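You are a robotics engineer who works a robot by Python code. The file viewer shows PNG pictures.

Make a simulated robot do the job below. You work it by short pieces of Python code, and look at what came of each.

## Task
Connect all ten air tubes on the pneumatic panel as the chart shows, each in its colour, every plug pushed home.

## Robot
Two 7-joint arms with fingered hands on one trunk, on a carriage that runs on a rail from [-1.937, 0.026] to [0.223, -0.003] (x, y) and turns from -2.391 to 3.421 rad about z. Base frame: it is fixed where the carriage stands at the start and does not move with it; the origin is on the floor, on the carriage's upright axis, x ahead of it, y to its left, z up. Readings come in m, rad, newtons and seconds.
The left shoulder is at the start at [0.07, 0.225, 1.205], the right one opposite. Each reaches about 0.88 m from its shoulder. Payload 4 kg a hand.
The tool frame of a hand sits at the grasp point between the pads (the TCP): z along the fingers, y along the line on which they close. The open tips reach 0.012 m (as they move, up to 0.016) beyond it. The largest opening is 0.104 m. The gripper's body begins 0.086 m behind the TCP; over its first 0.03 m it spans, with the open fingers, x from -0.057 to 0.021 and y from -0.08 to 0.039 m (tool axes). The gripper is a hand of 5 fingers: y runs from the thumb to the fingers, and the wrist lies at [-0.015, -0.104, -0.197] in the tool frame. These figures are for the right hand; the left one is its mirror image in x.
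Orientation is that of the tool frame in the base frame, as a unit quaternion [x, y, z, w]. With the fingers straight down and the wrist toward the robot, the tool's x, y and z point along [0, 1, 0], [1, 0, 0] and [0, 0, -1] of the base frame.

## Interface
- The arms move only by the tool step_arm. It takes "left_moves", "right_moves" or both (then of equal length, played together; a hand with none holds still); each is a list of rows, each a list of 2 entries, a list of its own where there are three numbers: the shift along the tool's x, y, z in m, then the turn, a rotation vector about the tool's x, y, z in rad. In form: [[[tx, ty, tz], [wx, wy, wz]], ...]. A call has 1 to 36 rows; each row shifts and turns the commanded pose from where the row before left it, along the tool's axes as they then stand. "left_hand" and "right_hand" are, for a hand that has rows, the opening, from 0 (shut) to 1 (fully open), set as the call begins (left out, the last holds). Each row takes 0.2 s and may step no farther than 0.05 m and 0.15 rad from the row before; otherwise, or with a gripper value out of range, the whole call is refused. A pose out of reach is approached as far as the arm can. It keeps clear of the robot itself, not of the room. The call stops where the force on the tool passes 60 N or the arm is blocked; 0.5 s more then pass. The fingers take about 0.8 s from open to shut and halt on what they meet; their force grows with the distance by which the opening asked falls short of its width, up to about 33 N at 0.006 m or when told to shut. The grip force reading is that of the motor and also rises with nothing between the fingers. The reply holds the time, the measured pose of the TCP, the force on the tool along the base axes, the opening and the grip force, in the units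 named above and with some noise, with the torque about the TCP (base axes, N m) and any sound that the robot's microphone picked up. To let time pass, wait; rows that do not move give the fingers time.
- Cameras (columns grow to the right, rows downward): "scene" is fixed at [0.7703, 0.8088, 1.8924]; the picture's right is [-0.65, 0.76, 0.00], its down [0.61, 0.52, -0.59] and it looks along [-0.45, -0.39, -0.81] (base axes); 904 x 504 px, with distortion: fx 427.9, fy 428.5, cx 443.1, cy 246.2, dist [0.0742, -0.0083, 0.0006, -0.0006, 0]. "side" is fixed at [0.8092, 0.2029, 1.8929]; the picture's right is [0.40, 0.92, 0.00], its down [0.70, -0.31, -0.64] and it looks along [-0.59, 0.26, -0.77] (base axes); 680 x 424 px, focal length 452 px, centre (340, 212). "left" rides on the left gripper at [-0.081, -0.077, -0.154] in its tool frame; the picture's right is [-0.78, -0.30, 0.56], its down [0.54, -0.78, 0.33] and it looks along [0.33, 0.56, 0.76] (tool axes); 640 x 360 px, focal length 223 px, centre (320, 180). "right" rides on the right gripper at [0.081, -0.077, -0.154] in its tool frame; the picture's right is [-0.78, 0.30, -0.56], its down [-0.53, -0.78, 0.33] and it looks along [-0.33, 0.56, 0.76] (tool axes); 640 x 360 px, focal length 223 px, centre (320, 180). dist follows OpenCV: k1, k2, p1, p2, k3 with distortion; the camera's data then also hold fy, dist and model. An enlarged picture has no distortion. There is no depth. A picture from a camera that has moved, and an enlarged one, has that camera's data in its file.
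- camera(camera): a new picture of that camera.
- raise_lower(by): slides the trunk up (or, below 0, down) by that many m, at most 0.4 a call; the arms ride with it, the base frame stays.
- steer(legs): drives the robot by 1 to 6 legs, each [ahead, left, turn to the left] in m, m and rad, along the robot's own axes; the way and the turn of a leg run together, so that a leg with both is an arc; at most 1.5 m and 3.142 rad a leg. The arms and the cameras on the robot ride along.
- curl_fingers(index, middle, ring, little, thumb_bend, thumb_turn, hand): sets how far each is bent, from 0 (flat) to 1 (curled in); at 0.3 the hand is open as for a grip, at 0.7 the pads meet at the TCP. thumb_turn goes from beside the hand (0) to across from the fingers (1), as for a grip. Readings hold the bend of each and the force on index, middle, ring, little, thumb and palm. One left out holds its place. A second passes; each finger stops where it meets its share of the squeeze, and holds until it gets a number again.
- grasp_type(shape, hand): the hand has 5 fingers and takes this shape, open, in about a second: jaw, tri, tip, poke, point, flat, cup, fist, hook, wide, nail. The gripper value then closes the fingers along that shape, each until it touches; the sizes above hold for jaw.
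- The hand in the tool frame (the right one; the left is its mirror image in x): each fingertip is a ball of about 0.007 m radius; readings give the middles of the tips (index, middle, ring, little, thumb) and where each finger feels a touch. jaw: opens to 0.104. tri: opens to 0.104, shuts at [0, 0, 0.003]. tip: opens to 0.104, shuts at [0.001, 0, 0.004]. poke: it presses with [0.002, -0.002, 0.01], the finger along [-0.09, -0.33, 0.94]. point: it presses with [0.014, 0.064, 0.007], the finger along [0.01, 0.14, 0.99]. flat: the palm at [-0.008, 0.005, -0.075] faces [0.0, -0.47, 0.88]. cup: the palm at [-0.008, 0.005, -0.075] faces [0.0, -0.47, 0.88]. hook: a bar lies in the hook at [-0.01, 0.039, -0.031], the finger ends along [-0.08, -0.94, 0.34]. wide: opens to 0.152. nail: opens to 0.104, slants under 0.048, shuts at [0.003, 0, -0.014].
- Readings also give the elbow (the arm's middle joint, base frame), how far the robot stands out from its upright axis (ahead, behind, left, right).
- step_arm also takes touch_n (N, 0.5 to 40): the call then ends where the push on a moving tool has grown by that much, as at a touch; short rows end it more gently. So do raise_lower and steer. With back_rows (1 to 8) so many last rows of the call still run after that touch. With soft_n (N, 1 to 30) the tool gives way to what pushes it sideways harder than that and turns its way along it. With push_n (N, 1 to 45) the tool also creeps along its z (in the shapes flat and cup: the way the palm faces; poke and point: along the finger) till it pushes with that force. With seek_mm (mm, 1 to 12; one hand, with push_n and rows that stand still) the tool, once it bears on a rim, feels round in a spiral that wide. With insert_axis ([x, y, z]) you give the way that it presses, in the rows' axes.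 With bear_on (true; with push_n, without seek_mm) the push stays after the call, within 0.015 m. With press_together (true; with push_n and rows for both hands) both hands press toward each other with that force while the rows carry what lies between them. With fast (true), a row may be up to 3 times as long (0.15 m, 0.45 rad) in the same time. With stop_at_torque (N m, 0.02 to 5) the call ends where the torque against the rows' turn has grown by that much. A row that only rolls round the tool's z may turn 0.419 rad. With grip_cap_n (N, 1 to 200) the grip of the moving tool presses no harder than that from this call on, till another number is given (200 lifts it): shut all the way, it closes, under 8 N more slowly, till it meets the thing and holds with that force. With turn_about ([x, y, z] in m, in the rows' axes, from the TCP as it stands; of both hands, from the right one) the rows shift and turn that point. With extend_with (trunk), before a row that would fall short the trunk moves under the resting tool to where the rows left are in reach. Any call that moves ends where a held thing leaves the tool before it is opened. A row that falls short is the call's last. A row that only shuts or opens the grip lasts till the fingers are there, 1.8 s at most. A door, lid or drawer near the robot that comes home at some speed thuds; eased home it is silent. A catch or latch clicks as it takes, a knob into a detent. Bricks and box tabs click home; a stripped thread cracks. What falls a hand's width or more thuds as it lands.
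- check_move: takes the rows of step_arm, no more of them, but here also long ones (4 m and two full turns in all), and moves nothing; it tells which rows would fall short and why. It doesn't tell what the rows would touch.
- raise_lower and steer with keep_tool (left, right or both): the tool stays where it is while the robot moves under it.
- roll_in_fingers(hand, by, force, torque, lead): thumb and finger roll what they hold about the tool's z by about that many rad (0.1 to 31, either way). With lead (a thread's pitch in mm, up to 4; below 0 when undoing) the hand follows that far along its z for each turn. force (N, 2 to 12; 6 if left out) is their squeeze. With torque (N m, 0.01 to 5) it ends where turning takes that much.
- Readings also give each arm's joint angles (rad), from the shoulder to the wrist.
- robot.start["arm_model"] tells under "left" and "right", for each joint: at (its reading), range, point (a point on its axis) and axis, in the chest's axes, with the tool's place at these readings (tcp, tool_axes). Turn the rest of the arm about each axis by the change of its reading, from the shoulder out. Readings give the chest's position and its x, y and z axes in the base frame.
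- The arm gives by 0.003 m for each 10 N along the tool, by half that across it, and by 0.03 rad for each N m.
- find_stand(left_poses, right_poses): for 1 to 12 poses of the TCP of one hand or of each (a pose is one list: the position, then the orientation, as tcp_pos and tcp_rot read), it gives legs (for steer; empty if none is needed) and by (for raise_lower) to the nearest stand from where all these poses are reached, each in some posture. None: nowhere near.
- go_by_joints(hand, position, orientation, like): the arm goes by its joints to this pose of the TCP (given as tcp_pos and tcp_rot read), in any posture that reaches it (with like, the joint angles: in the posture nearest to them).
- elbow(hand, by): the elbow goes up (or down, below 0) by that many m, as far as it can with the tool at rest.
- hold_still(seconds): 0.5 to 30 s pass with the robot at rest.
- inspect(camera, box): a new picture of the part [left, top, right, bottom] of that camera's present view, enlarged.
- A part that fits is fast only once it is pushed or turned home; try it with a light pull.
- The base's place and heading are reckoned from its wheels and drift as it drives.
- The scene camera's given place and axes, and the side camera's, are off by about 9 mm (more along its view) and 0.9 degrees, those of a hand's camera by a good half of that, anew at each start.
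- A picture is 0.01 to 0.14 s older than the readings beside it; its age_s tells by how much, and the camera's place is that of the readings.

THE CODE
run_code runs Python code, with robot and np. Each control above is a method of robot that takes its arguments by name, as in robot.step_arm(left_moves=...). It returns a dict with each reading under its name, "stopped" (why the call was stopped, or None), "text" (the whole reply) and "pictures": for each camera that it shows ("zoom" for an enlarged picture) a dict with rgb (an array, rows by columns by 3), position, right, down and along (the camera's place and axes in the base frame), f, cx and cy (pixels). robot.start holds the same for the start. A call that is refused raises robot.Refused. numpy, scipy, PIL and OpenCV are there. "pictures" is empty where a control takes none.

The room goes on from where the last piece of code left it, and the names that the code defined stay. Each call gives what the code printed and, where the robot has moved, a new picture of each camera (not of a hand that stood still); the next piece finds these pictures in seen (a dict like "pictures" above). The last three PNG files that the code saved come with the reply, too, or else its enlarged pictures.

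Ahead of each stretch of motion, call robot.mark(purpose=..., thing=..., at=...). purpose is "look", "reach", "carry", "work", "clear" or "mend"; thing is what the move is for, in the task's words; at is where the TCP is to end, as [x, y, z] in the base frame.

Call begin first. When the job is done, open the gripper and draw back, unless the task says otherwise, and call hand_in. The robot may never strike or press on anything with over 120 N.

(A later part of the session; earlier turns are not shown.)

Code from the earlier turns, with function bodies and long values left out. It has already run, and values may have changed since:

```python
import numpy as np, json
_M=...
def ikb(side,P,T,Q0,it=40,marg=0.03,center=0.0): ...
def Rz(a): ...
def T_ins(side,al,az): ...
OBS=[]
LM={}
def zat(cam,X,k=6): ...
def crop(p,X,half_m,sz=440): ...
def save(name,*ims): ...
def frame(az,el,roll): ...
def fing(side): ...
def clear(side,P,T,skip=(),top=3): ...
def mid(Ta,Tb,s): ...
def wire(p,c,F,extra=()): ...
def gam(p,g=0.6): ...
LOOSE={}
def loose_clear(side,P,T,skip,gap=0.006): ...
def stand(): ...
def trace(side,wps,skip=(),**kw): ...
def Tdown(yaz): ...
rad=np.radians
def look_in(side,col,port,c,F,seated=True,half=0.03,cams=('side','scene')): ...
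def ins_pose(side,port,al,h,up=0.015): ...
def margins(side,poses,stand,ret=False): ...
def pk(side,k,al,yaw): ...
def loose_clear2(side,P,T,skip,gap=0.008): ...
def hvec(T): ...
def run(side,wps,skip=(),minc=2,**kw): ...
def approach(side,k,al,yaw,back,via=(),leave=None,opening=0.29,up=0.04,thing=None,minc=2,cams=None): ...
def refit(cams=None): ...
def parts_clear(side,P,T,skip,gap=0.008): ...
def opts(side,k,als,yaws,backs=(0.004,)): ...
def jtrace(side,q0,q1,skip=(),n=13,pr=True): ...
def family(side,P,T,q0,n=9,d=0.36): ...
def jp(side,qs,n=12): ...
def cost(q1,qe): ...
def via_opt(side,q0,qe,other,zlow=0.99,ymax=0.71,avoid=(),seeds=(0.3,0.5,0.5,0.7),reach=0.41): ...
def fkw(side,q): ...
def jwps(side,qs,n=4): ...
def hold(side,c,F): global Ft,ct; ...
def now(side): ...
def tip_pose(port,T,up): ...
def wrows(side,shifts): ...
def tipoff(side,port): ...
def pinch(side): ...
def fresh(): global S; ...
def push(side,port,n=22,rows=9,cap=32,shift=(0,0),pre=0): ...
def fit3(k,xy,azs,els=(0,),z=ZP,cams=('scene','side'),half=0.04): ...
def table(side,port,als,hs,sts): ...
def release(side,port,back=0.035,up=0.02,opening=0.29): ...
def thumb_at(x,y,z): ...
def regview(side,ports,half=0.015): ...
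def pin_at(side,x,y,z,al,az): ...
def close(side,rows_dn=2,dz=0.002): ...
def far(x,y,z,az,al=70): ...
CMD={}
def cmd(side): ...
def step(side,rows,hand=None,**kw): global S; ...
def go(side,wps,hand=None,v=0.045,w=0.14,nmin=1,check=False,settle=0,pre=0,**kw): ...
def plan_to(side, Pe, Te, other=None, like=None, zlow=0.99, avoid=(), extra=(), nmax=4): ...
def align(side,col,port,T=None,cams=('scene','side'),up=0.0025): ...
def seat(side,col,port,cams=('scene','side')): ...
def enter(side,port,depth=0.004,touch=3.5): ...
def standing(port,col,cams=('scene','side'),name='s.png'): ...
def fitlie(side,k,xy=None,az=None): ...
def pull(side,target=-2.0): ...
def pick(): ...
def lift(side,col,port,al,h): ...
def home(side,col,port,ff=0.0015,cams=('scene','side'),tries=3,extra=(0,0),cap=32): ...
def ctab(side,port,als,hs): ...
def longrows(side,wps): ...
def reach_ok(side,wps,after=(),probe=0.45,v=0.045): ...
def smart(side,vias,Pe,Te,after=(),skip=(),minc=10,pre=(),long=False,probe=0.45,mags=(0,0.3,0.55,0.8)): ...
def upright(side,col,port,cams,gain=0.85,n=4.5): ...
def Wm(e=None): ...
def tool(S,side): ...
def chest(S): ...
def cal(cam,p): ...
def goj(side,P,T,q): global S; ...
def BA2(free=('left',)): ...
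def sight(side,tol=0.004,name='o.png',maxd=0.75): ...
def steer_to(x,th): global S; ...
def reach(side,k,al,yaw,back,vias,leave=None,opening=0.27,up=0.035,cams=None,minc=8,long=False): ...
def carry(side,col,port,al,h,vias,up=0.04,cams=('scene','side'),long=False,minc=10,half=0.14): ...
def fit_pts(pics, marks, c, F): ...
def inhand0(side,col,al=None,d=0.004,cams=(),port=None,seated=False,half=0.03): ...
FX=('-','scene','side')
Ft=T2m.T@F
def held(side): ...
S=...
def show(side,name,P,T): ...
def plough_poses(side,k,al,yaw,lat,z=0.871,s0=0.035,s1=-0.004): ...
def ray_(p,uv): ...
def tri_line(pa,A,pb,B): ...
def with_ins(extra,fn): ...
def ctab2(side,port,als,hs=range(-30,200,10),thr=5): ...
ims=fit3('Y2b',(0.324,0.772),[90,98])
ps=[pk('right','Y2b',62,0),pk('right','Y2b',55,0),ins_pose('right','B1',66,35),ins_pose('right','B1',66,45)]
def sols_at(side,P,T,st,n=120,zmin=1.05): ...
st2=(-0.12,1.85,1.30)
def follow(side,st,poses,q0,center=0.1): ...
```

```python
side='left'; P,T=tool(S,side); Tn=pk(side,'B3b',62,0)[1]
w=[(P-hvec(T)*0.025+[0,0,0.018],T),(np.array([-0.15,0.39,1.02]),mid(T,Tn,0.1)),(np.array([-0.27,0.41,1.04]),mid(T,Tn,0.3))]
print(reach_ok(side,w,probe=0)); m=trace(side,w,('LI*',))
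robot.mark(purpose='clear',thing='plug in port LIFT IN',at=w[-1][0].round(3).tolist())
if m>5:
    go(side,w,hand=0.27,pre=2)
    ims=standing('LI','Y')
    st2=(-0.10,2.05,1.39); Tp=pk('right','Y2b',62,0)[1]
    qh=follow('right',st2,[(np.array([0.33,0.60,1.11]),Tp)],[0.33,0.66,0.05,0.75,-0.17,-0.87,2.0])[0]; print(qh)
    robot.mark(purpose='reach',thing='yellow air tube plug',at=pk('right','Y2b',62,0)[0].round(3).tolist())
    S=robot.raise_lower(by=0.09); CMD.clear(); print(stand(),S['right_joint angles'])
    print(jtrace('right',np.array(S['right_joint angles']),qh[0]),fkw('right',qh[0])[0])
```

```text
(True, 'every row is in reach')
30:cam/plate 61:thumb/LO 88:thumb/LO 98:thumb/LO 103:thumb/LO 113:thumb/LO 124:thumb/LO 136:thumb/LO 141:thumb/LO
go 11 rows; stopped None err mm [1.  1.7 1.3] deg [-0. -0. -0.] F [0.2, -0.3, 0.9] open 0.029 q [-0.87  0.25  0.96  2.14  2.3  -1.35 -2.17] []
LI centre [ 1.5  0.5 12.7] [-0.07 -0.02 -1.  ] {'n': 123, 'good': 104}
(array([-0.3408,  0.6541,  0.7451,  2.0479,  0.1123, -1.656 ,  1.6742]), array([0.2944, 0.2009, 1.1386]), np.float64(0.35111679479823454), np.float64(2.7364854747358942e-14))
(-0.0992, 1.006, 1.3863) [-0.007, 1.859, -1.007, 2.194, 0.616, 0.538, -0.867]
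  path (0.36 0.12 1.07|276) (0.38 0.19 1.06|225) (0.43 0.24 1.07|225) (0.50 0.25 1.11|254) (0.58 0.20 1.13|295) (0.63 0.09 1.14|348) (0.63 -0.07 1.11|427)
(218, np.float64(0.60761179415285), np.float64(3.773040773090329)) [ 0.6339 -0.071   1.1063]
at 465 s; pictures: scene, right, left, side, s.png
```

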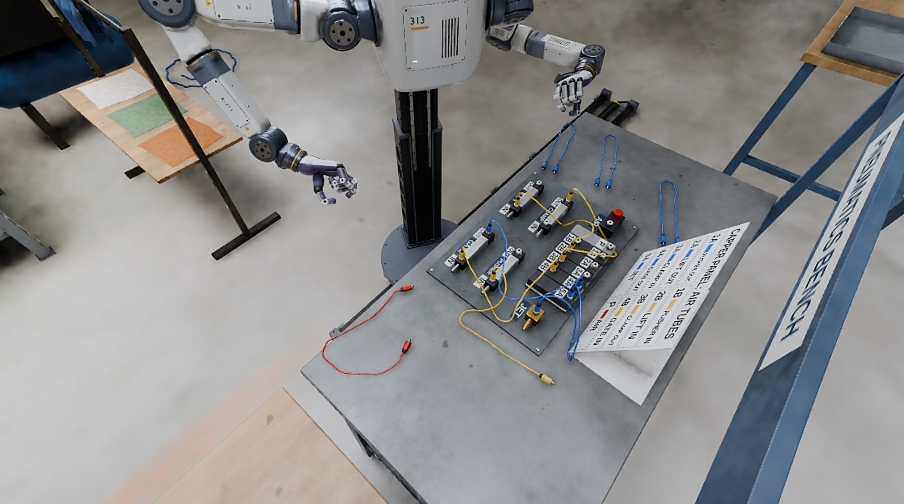

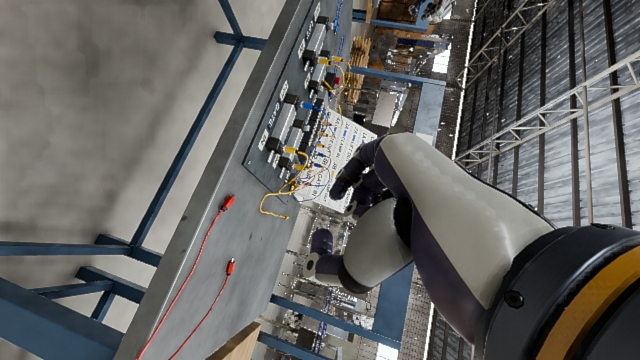

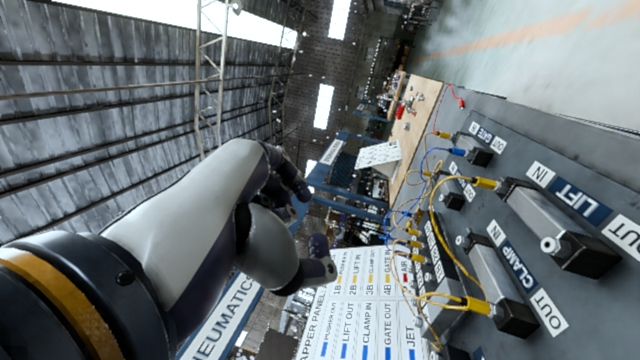

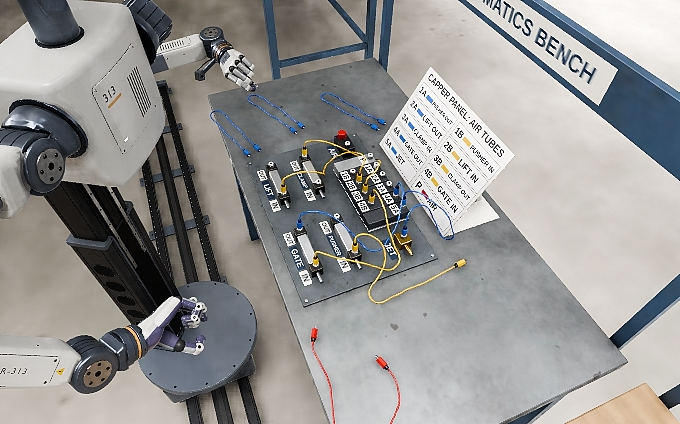

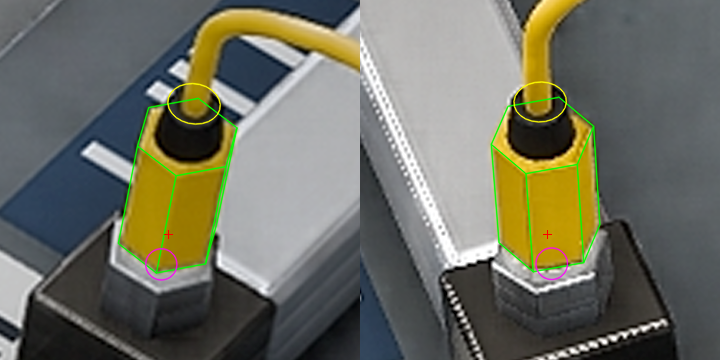

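```python
P,T=fkw('right',qh[0])
if goj('right',P,T,qh[0]):
    steer_to(-0.10,2.05); print(tool(S,'right')[0],S['right_elbow'],S['left_elbow'])
    n0=len(OBS); sight('right',name=None,tol=0.01); print(len(OBS)-n0)
    if len(OBS)-n0>=3: BA2()
```

```text
goj None [-1.4 -0.3 -0.2] [-0.3   0.62  0.76  2.05  0.08 -1.66  1.63] 0.0285 [0.1, 0.1, 0.0, 0.0, 0.1, 0.0] []
None [-0.0965, 0.0007, 2.067] [] [-0.5382, 0.0524, 1.1299] [0.3214, 0.609, 1.1058]
[0.321  0.6083 1.106 ] [0.2831, 0.2097, 1.1249] [-0.3019, -0.3042, 1.1714]
0
at 472 s; pictures: scene, right, left, side
```

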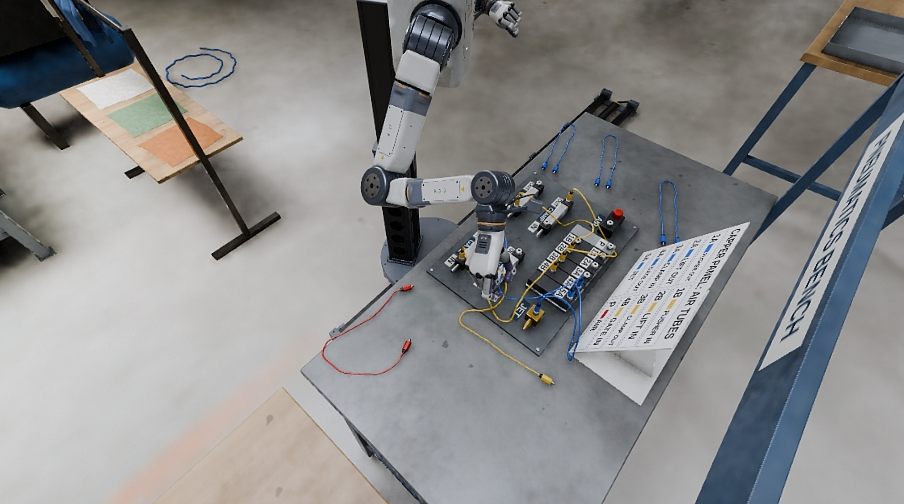

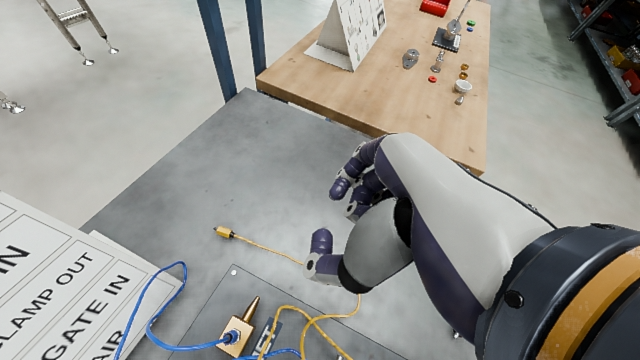

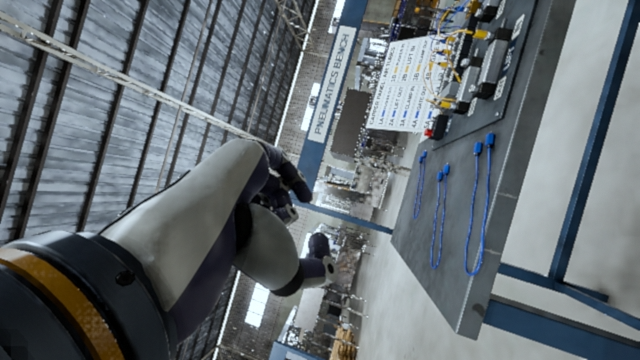

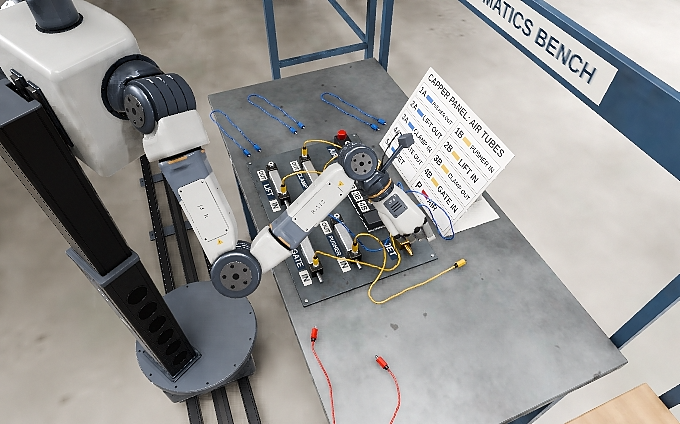

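```python
print({k:np.round(v,3).tolist() for k,v in LM.items()})
c0,F0=LOOSE['Y2b']; LOOSE['Yt']=(c0,F0); ims=fit3('Yt',c0,[96],cams=('right',)); print((LOOSE.pop('Yt')[0]-c0)*1e3); save('p.png',*ims)
```

```text
{'A1': [-0.064, 0.704, 0.922], 'A2': [-0.02, 0.704, 0.922], 'A3': [0.023, 0.703, 0.922], 'A4': [0.067, 0.702, 0.922], 'A5': [0.111, 0.702, 0.922], 'AIR': [-0.19, 0.663, 0.918], 'B1': [-0.065, 0.625, 0.922], 'B2': [-0.021, 0.625, 0.922], 'B3': [0.022, 0.624, 0.922], 'B4': [0.066, 0.624, 0.922], 'CI': [-0.073, 0.517, 0.912], 'CO': [-0.199, 0.518, 0.912], 'GI': [0.195, 0.403, 0.912], 'GO': [0.07, 0.405, 0.912], 'JET': [0.201, 0.658, 0.912], 'LI': [-0.074, 0.407, 0.912], 'LO': [-0.2, 0.408, 0.912], 'P': [-0.108, 0.705, 0.922], 'PI': [0.197, 0.513, 0.912], 'PO': [0.071, 0.515, 0.912]}
Yt [0.32   0.7718 0.868 ] az 97 el -3 {'n': 68, 'good': 53}
[-0.0904 -0.0726  0.6066]
at 472 s; pictures: p.png
```

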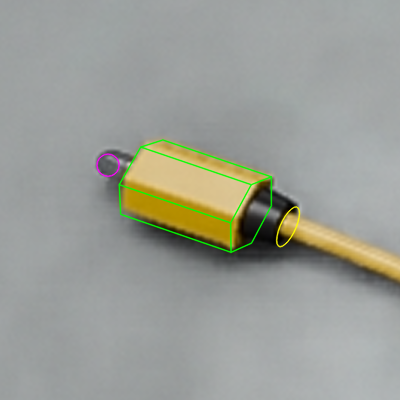

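```python
side='right'; print(parts_clear(side,*pk(side,'Y2b',62,0),['Y2b']),clear(side,*pk(side,'Y2b',62,0),top=5))
ok=reach(side,'Y2b',62,0,0.004,[((0.325,0.73,1.01),0.6)],opening=0.27,cams=('right',)); print(ok,S['right_elbow'])
```

```text
{} [(1, 'thumb', 'table'), (2, 'idx', 'table'), (2, 'ring', 'table'), (5, 'lit', 'table'), (9, 'mid', 'table')]
path: turn 0.02 bulge 0.00 at 0, clearance 37
go 9 rows; stopped None err mm [-0.4 -0.4  1. ] deg [-0.1 -0.1  0.1] F [0.3, 0.9, 0.4] open 0.0285 q [ 0.26  0.61  0.27  0.92 -0.22 -0.96  1.86] []
Y2b [0.3205 0.7723 0.8674] moved [0.4 0.4 0.1] az 100 el 5 {'n': 53, 'good': 46}
True [0.1979, 0.3462, 1.1302]
at 474 s; pictures: scene, right, side, p.png
```

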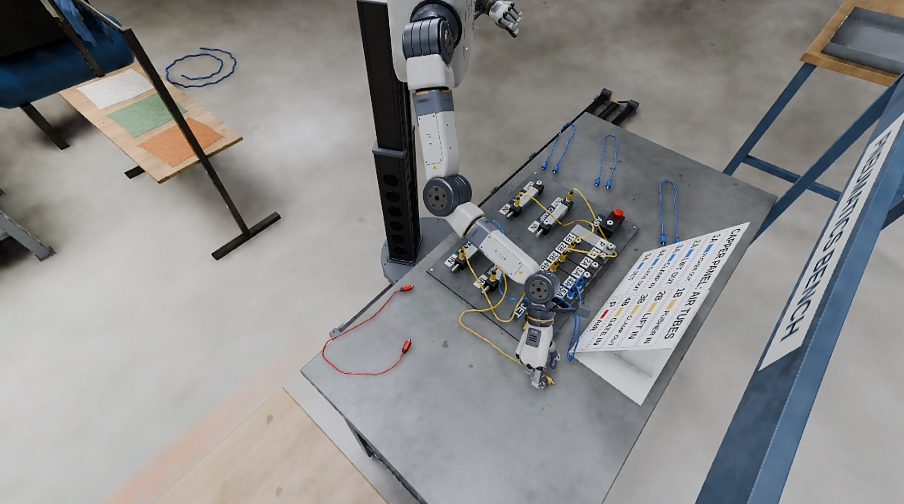

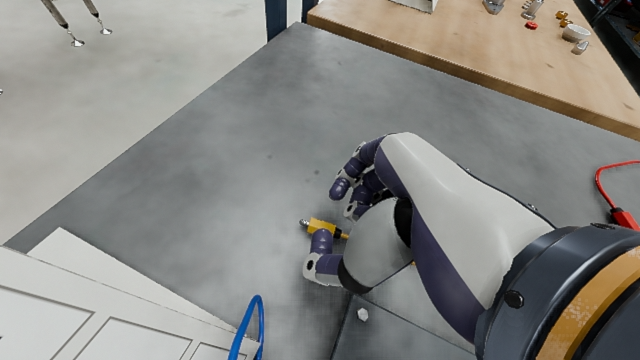

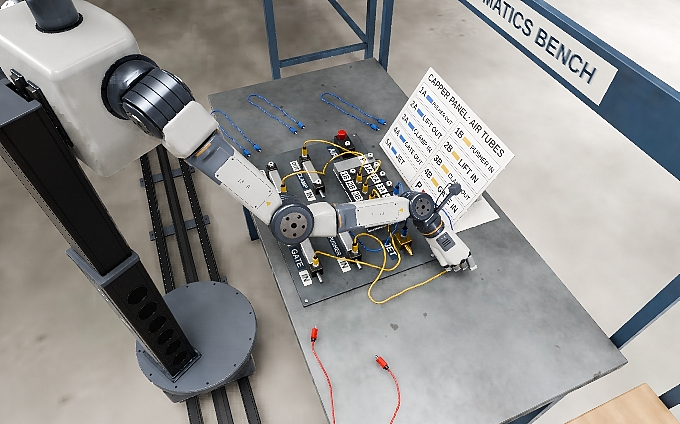

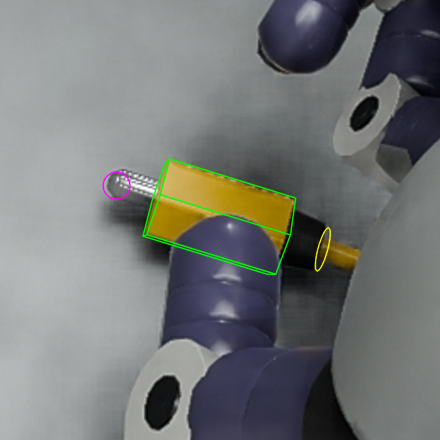

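```python
c,F=LOOSE['Y2b']; LOOSE['Y2b']=(c,frame(rad(97),0,0))
print(pick())
if held(side):
    print(lift(side,'Y','B1',66,36)); c,F=inhand0(side,'Y',al=64)
ctab(side,'B1',(62,66,70),(25,30,35,40,45))
Pe,Te=ins_pose(side,'B1',66,35,0.04)
w=smart(side,[((0.315,0.74,1.02),0.05),((0.23,0.62,1.14),0.35),((0.04,0.57,1.14),0.8),((-0.06,0.615,1.03),1.0)],Pe,Te,after=[ins_pose(side,'B1',66,35,0.005)],skip=('B1',),probe=0.3)
```

```text
go 4 rows; stopped None err mm [-0.5  1.5  0.4] deg [-0.   0.  -0.1] F [-0.4, 0.2, 0.0] open 0.0285 q [ 0.32  0.6   0.25  0.76 -0.26 -0.83  1.89] []
P [0.3204 0.7744 0.8538] tips [0.3422 0.7725 0.8665 0.2985 0.7669 0.8698] touch [[0.3421, 0.7706, 0.8597], [0.3239, 0.7534, 0.8699], None, None, [0.2973, 0.766, 0.8606]]
[0.6, 0.9, 3.3]
{'opening': 0.0089, 'finger_force': 4.6, 'finger forces': [6.8, 0.0, 0.0, 0.1, 7.3, 0.0], 'bend': [0.74, 0.98, 1.0, 1.0, 0.5, 1.0], 'touch': [[0.0032, 0.0069, -0.0115], None, None, None, [0.0021, -0.01, -0.0123]], 'wrist_force': [-1.2, -0.4, 3.2], 'wrist_torque': [0.01, 0.04, -0.06]} tips [0.0045, 0.0111, -0.0134] [0.0029, -0.0154, -0.0154] stopped None
P [0.3195 0.7737 0.8541] tips [0.3308 0.7727 0.868  0.3047 0.7672 0.869 ] touch [[0.3266, 0.772, 0.8657], None, None, None, [0.31, 0.7686, 0.8659]]
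True
{'opening': 0.0083, 'finger_force': 5.5, 'finger forces': [6.1, 0.0, 0.0, 0.0, 5.5, 0.1], 'bend': [0.74, 1.0, 1.0, 1.0, 0.5, 1.0], 'touch': [[0.0031, 0.0054, -0.0131], None, None, None, [0.0023, -0.0093, -0.0138]], 'wrist_force': [-0.9, 0.0, 0.3], 'wrist_torque': [-0.04, 0.01, -0.01]} tips [0.004, 0.0105, -0.0134] [0.0021, -0.0149, -0.0149] stopped None
True
alpha 62 a_y 0.00 ahead 1.0 mm ct [ 0.0033 -0.0021 -0.0123] axis [-0.12  0.99  0.  ] {'n': 62, 'good': 49}
right B1 62 25:13 30:19 35:19 40:18 45:16
right B1 66 25:11 30:18 35:18 40:15 45:11
right B1 70 25:5c/cyl 30:14 35:18 40:11 45:5c/cyl
path: turn 2.42 bulge 0.00 at 0, clearance 21
at 480 s; pictures: scene, right, side, p.png
```

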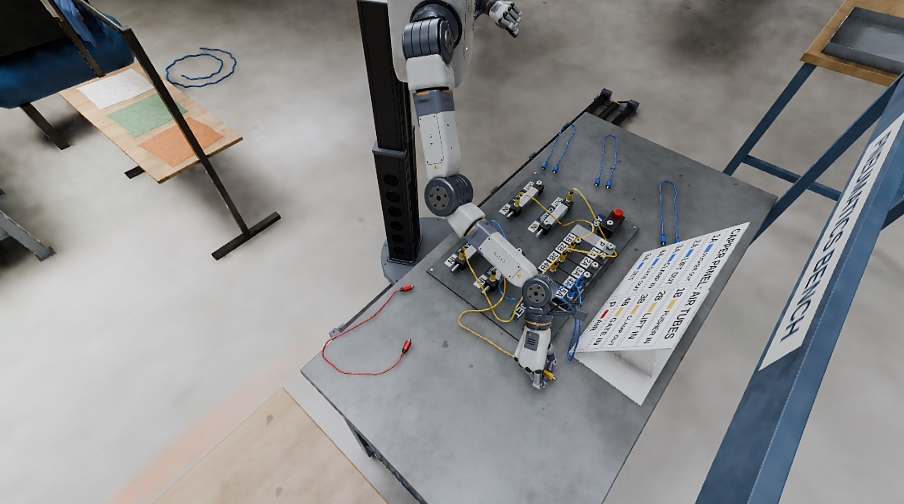

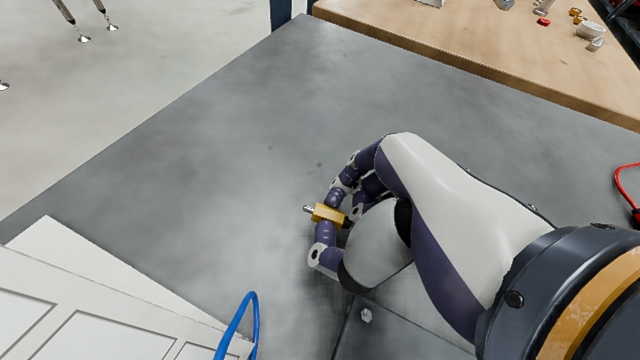

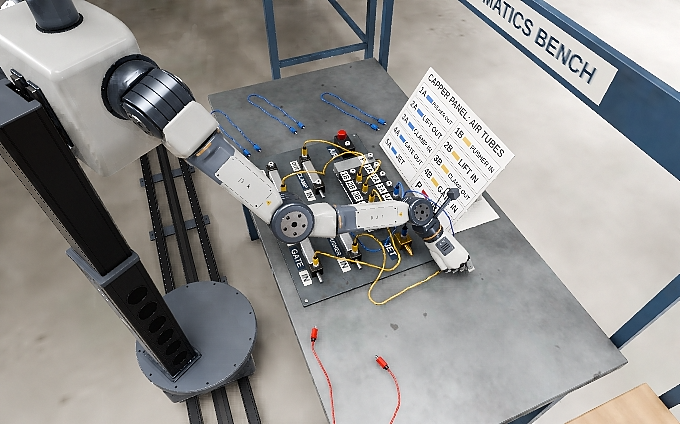

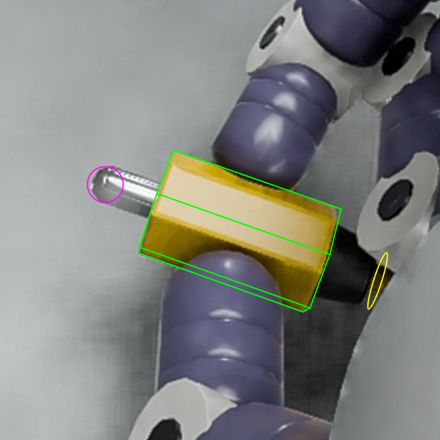

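```python
go(side,w[:-1]+[(Pe+[0,0,0.035],Te)],hand=0,grip_cap_n=24,settle=1); fing(side); print(held(side),S['right_elbow'])
X=np.array([-0.03,0.53,0.96]); save('t.png',*[crop(zat(k,X,2.2),X,0.26,800) for k in('scene','side')])
```

```text
go 25 rows; stopped None err mm [ 0.3 -1.2 -1.9] deg [ 0.2 -0.  -0.1] F [-0.2, -0.2, 0.1] open 0.0068 q [ 0.26  0.52 -0.74  1.74 -0.68 -1.5   0.23] []
{'opening': 0.0068, 'finger_force': 11.3, 'finger forces': [10.3, 0.0, 0.0, 0.1, 10.7, 0.0], 'bend': [0.74, 1.0, 1.0, 1.0, 0.5, 1.0], 'touch': [[0.0034, 0.0052, -0.0135], None, None, None, [0.0026, -0.0079, -0.0135]], 'wrist_force': [-0.2, -0.2, 0.1], 'wrist_torque': [0.03, 0.03, 0.0]} tips [0.004, 0.0105, -0.0134] [0.0032, -0.0132, -0.0146] stopped None
True [0.1587, 0.3265, 1.1013]
at 485 s; pictures: scene, right, side, t.png
```

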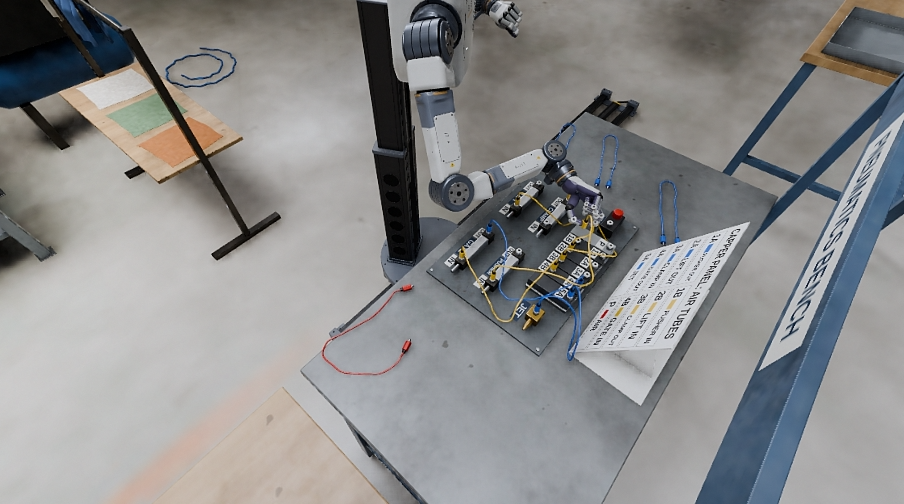

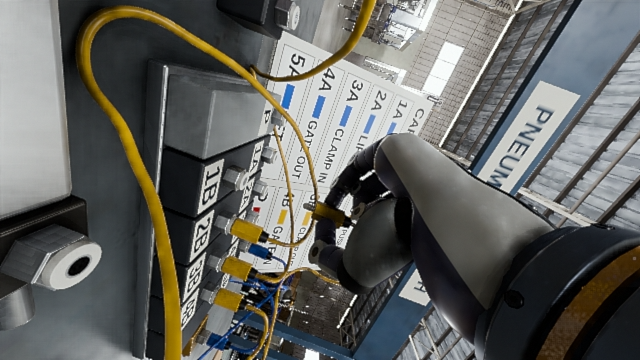

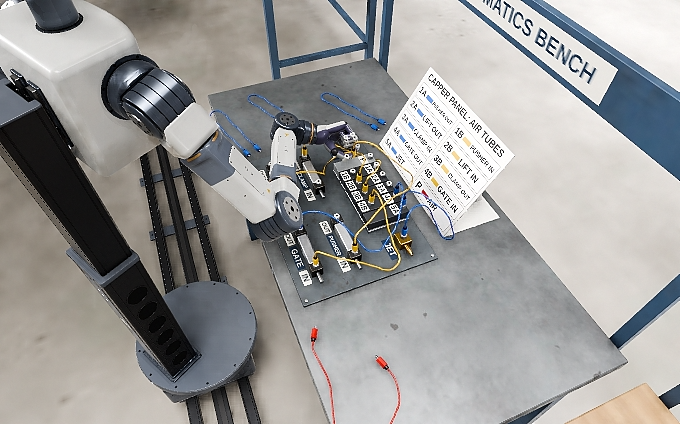

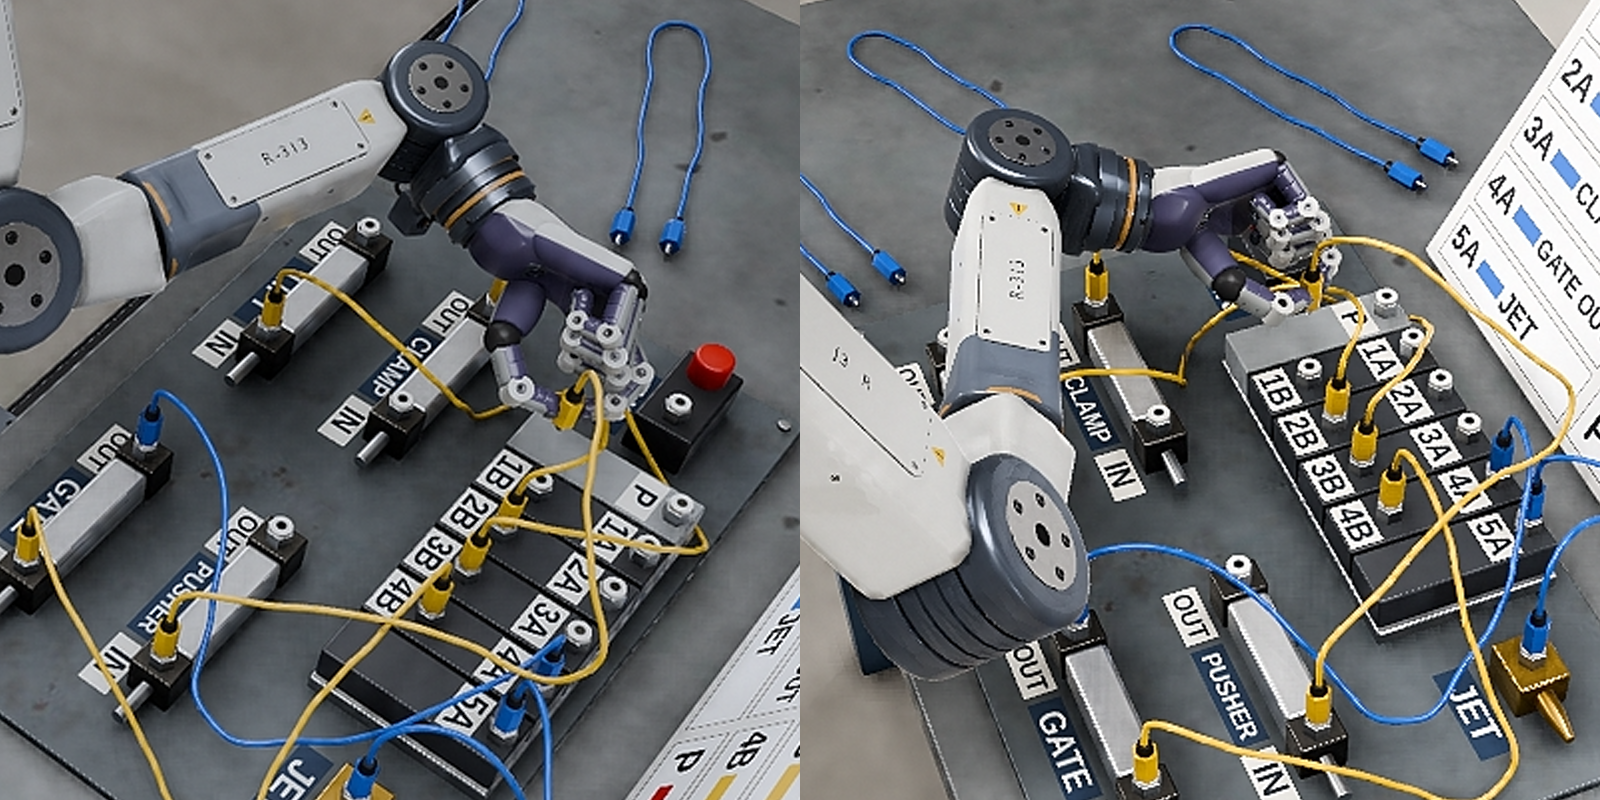

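```python
pa,pb=[crop(zat(k,X,2.2),X,0.26,800) for k in('scene','side')]
tri_line(pa,[(600,400),(592,500),(597,580),(603,640),(570,678),(500,660),(420,625),(320,607),(220,598)],pb,[(518,265),(535,242),(580,245),(640,280),(700,330),(755,375),(772,400),(755,440),(700,478),(640,530),(570,600),(525,650),(518,680)])
P,T=cmd(side)
for hh,p in ((60,(-0.21,0.49,1.02)),(70,(-0.21,0.49,1.02)),(60,(-0.19,0.50,1.02))):
    Tv=T_ins(side,rad(62),rad(hh))
    w2=[(np.array([-0.13,0.56,1.05]),mid(T,Tv,0.5)),(np.array(p),Tv),(np.array([-0.12,0.55,1.0]),mid(Tv,Te,0.6)),(Pe+[0,0,0.035],Te)]
    print(hh,p,reach_ok(side,w2,[(Pe,Te)],probe=0.2)[1][:150]); trace(side,w2)
```

```text
(600, 400) [array([-0.022,  0.648,  1.059])]
(592, 500) [array([0.041, 0.68 , 1.053])]
(597, 580) [array([0.069, 0.706, 1.029])]
(603, 640) [array([0.086, 0.726, 1.007])]
(570, 678) [array([0.1  , 0.721, 0.979])]
(500, 660) [array([0.115, 0.684, 0.978])]
(420, 625) [array([0.151, 0.644, 1.017])]
(320, 607) [array([0.168, 0.591, 1.002])]
(220, 598) [array([0.186, 0.537, 0.979])]
60 (-0.21, 0.49, 1.02) every row is in reach
64:thumb/B2* 93:cam/LO 109:cam/LO 104:idx/CO* 89:idx/CO* 80:idx/CO* 72:idx/CO* 58:idx/CO* 57:idx/CO* 63:cam/LO 56:cam/LO 49:thumb/B2* 41:thumb/B2*
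70 (-0.21, 0.49, 1.02) every row is in reach
64:thumb/B2* 94:cam/LI* 112:cam/LI* 102:idx/CO* 88:idx/CO* 80:idx/CO* 72:idx/CO* 58:idx/CO* 56:idx/CO* 64:palm/CO* 58:cam/LO 49:thumb/B2* 41:thumb/B2*
60 (-0.19, 0.5, 1.02) every row is in reach
67:thumb/B2* 97:cam/LO 112:cam/LO 97:idx/CO* 79:idx/CO* 66:idx/CO* 55:idx/CO* 64:palm/CO* 56:cam/LO 50:thumb/B2* 41:thumb/B2*
at 485 s; pictures: scene, side, 2057_zoom.png, 2059_zoom.png
```

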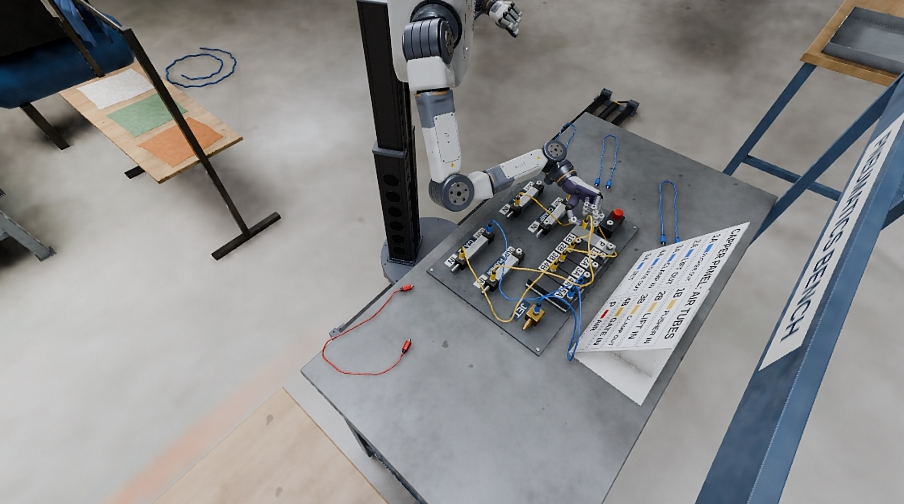

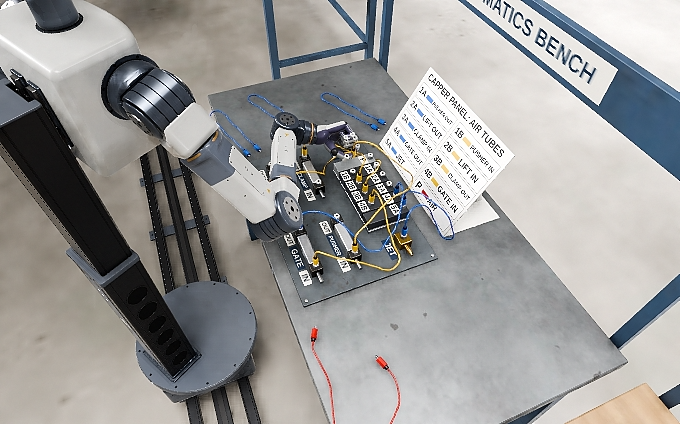

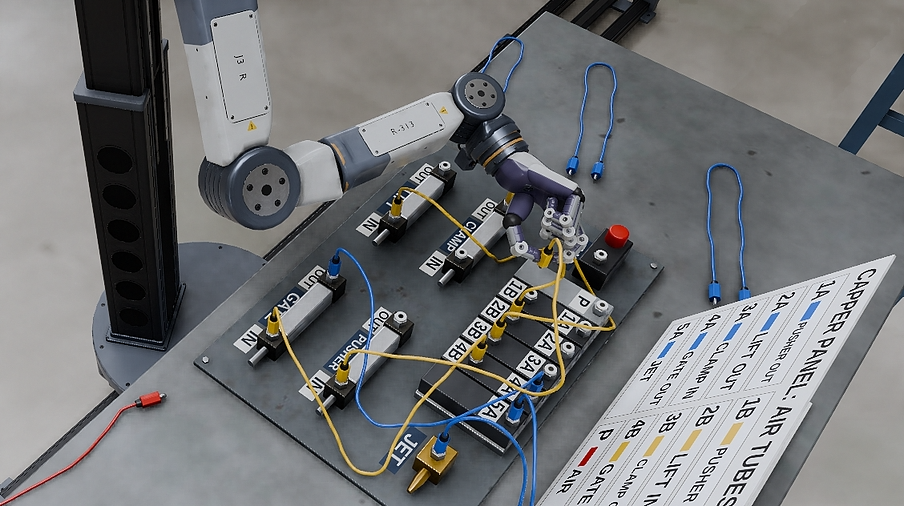

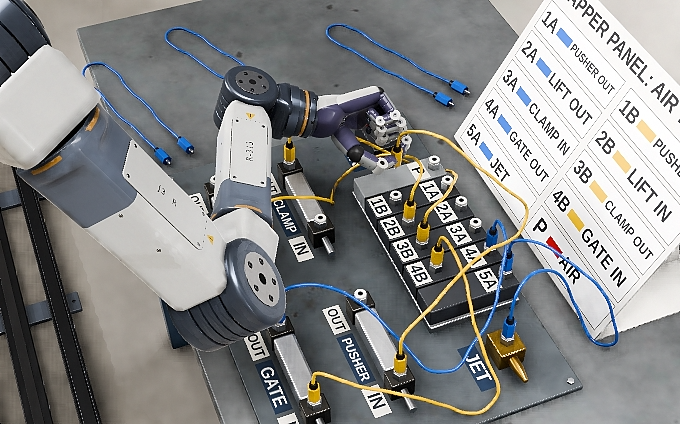

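```python
c,F=inhand0(side,'Y',cams=('scene','side'),port='B1')
al=np.degrees(np.arctan2(Ft[0,2],Ft[2,2])); T=T_ins(side,rad(min(69,max(60,al))),rad(34))
go(side,[tip_pose('B1',T,0.012)],v=0.015,settle=1); print(S['right_elbow'])
c,F=inhand0(side,'Y',cams=('scene','side'),port='B1')
X=np.array([-0.08,0.58,0.95]); save('t.png',*[crop(zat(k,X,3.5),X,0.13,700) for k in('scene','side')])
```

```text
alpha 65 a_y 0.04 ahead -0.1 mm ct [ 0.0033 -0.0008 -0.0138] axis [-0.    0.04 -1.  ] {'n': 121, 'good': 44}
   centre [ 0.6 -1.3 72.1] tip [ 0.5 -0.3 50.1] pinch [ 0.6 -1.9 71.9]
go 5 rows; stopped None err mm [ 0.9  1.2 -1.5] deg [-0.1  0.   0.1] F [0.7, -0.4, 0.3] open 0.0067 q [ 0.26  0.5  -0.76  1.62 -0.7  -1.44  0.32] []
[0.1547, 0.3257, 1.0968]
alpha 66 a_y -0.01 ahead -0.4 mm ct [ 0.0022 -0.0011 -0.0138] axis [-0.01 -0.02 -1.  ] {'n': 124, 'good': 46}
   centre [ 1.8  0.5 33.5] tip [ 1.6  0.  11.5] pinch [ 1.6  0.3 33.1]
at 486 s; pictures: scene, right, side, p.png, t.png
```

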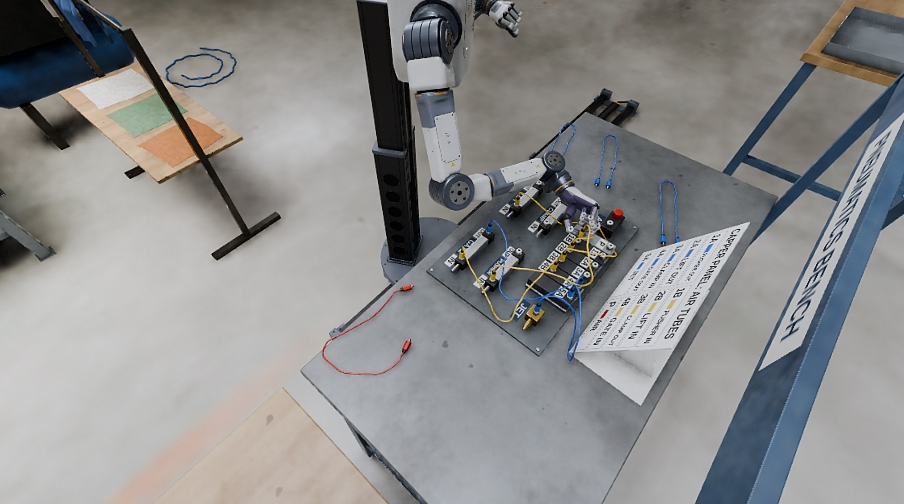

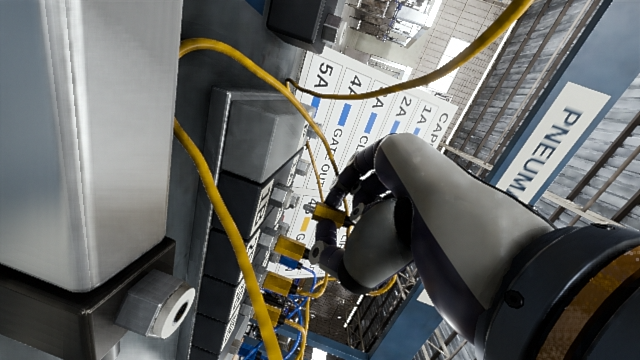

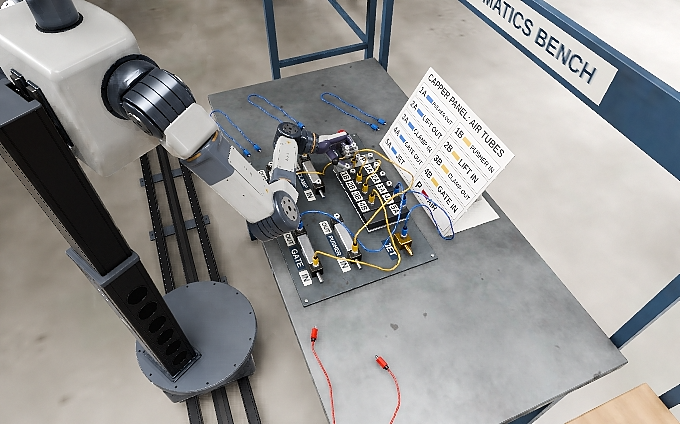

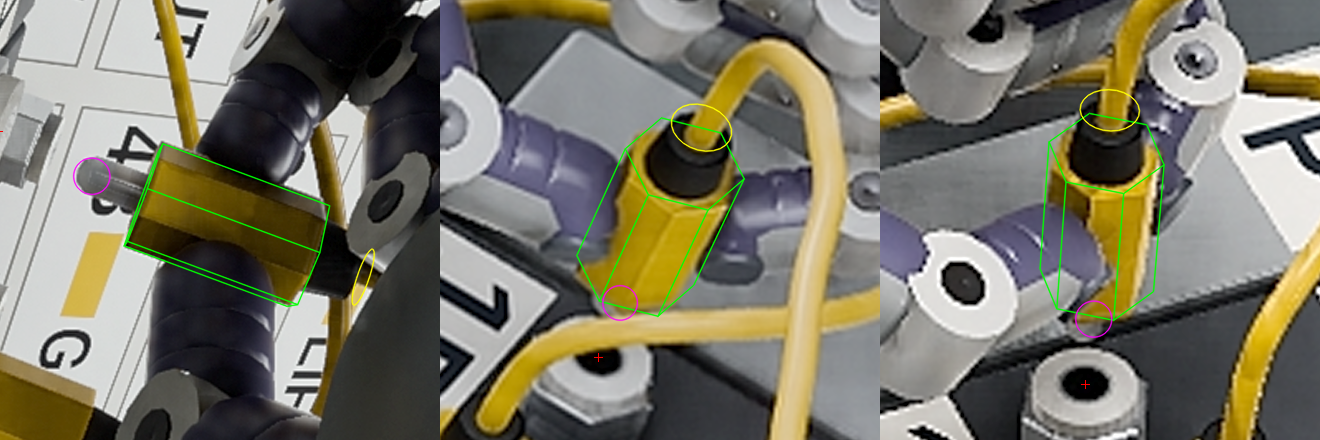

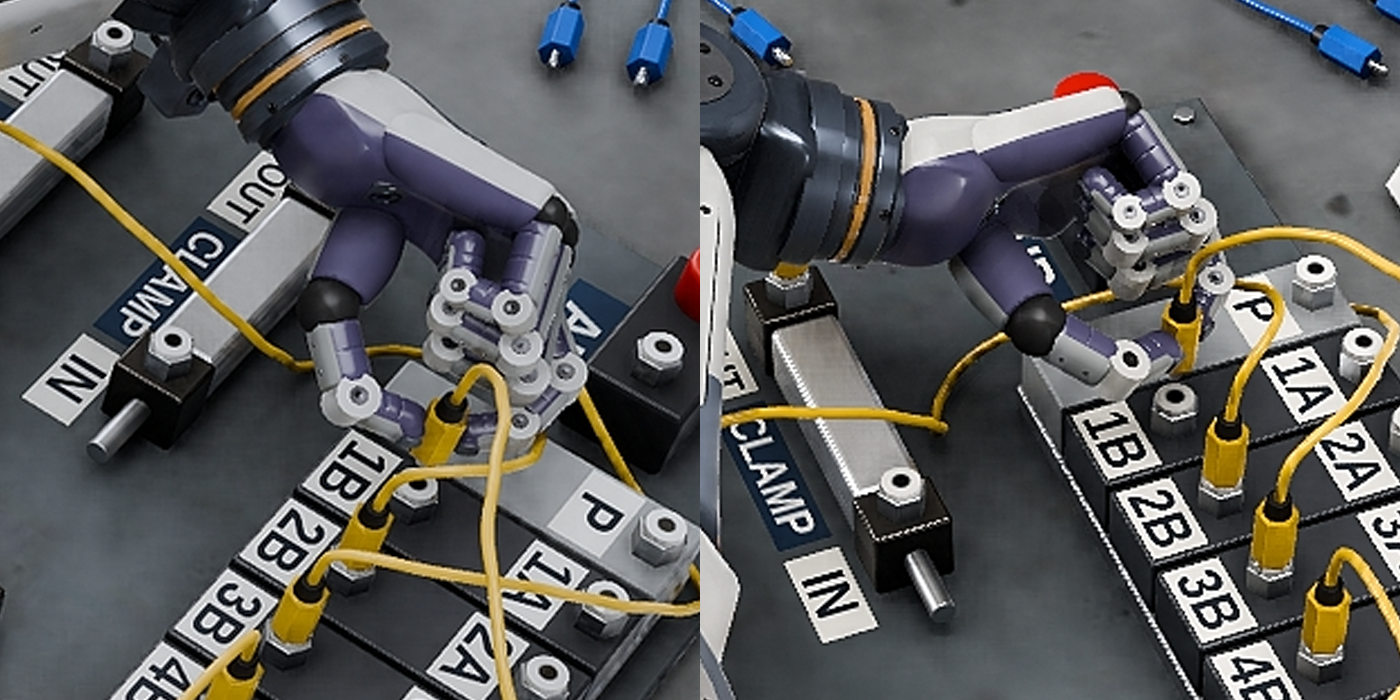

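```python
c,F=inhand0(side,'Y',al=66,d=0,cams=FX,port='B1')
c,F=align(side,'Y','B1',cams=FX)
```

```text
alpha 68 a_y -0.04 ahead 1.3 mm ct [ 0.004  -0.0012 -0.0136] axis [-0.02 -0.06 -1.  ] {'n': 94, 'good': 56}
   centre [ 1.5  0.2 31.8] tip [ 1.1 -1.1  9.9] pinch [ 1.6  0.3 33.1]
go 3 rows; stopped None err mm [-1.2 -1.   1.3] deg [-0.1  0.   0.1] F [-0.3, 0.3, -0.4] open 0.0067 q [ 0.26  0.49 -0.77  1.6  -0.7  -1.43  0.34] []
alpha 62 a_y -0.07 ahead 2.3 mm ct [ 0.004  -0.0015 -0.0113] axis [ 0.07 -0.04 -1.  ] {'n': 77, 'good': 42}
   centre [ 1.   1.2 24.8] tip [2.6 0.4 2.9] pinch [-0.7  0.4 27. ]
at 487 s; pictures: scene, right, side, p.png
```

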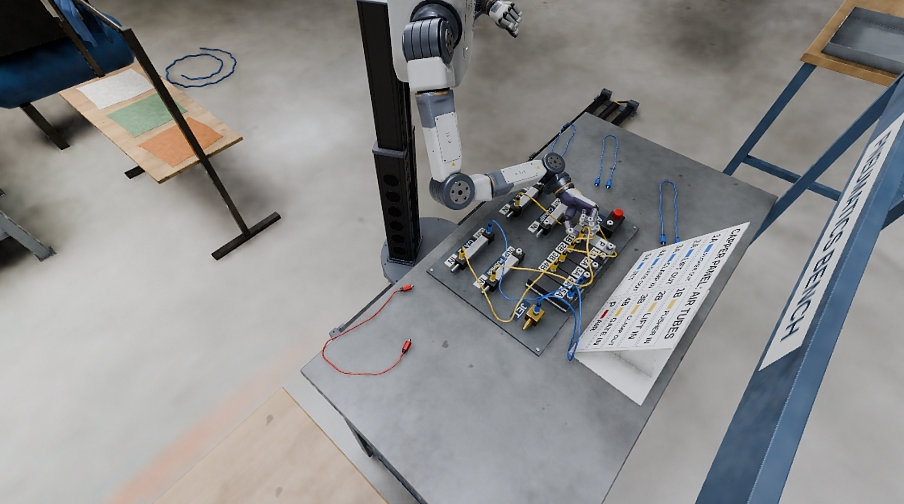

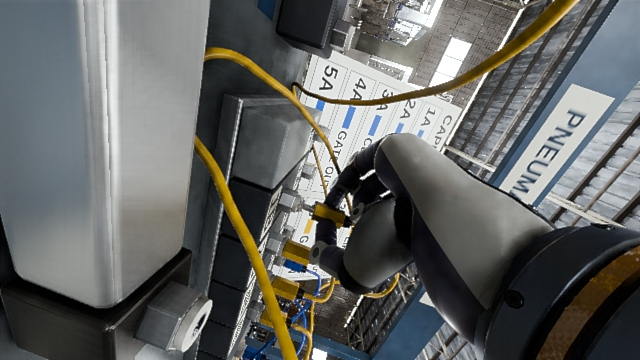

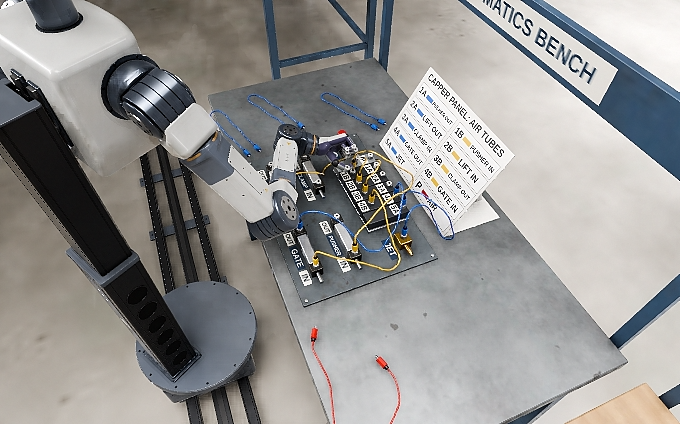

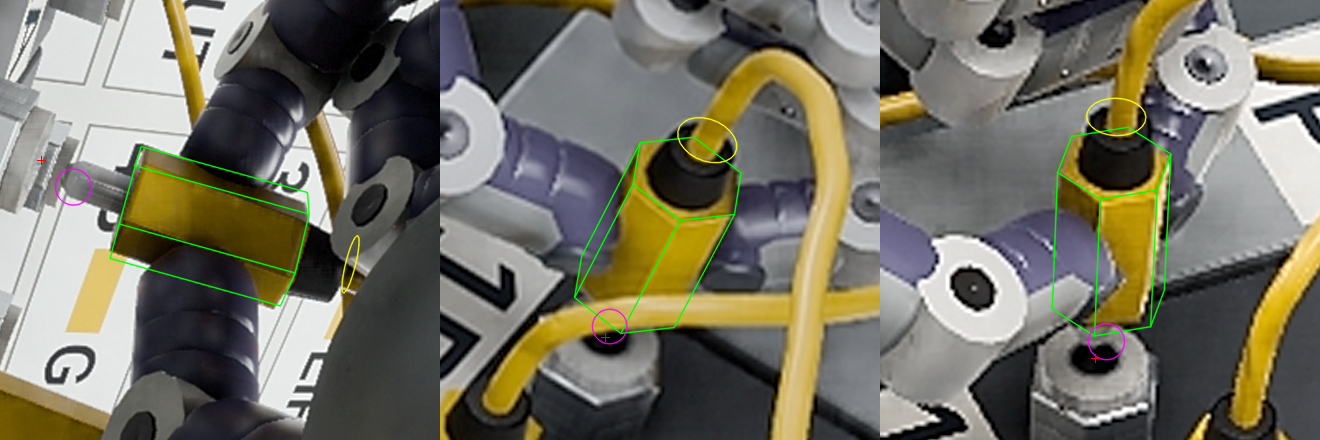

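```python
c,F=inhand0(side,'Y',al=66,d=0.001,cams=('side',),port='B1')
X=LM['B1']+[0,0,0.004]; ps=[crop(zat(k,X,6),X,0.016,600) for k in('right','side','scene')]
save('t.png',*[wire(gam(p,0.7),c,F,[LM['B1']]) for p in ps])
```

```text
alpha 66 a_y -0.02 ahead 1.8 mm ct [ 0.0036 -0.0016 -0.0115] axis [-0.   -0.03 -1.  ] {'n': 84, 'good': 50}
   centre [ 1.   1.1 25.2] tip [0.9 0.4 3.2] pinch [-0.7  0.4 27. ]
at 487 s; pictures: p.png, t.png
```

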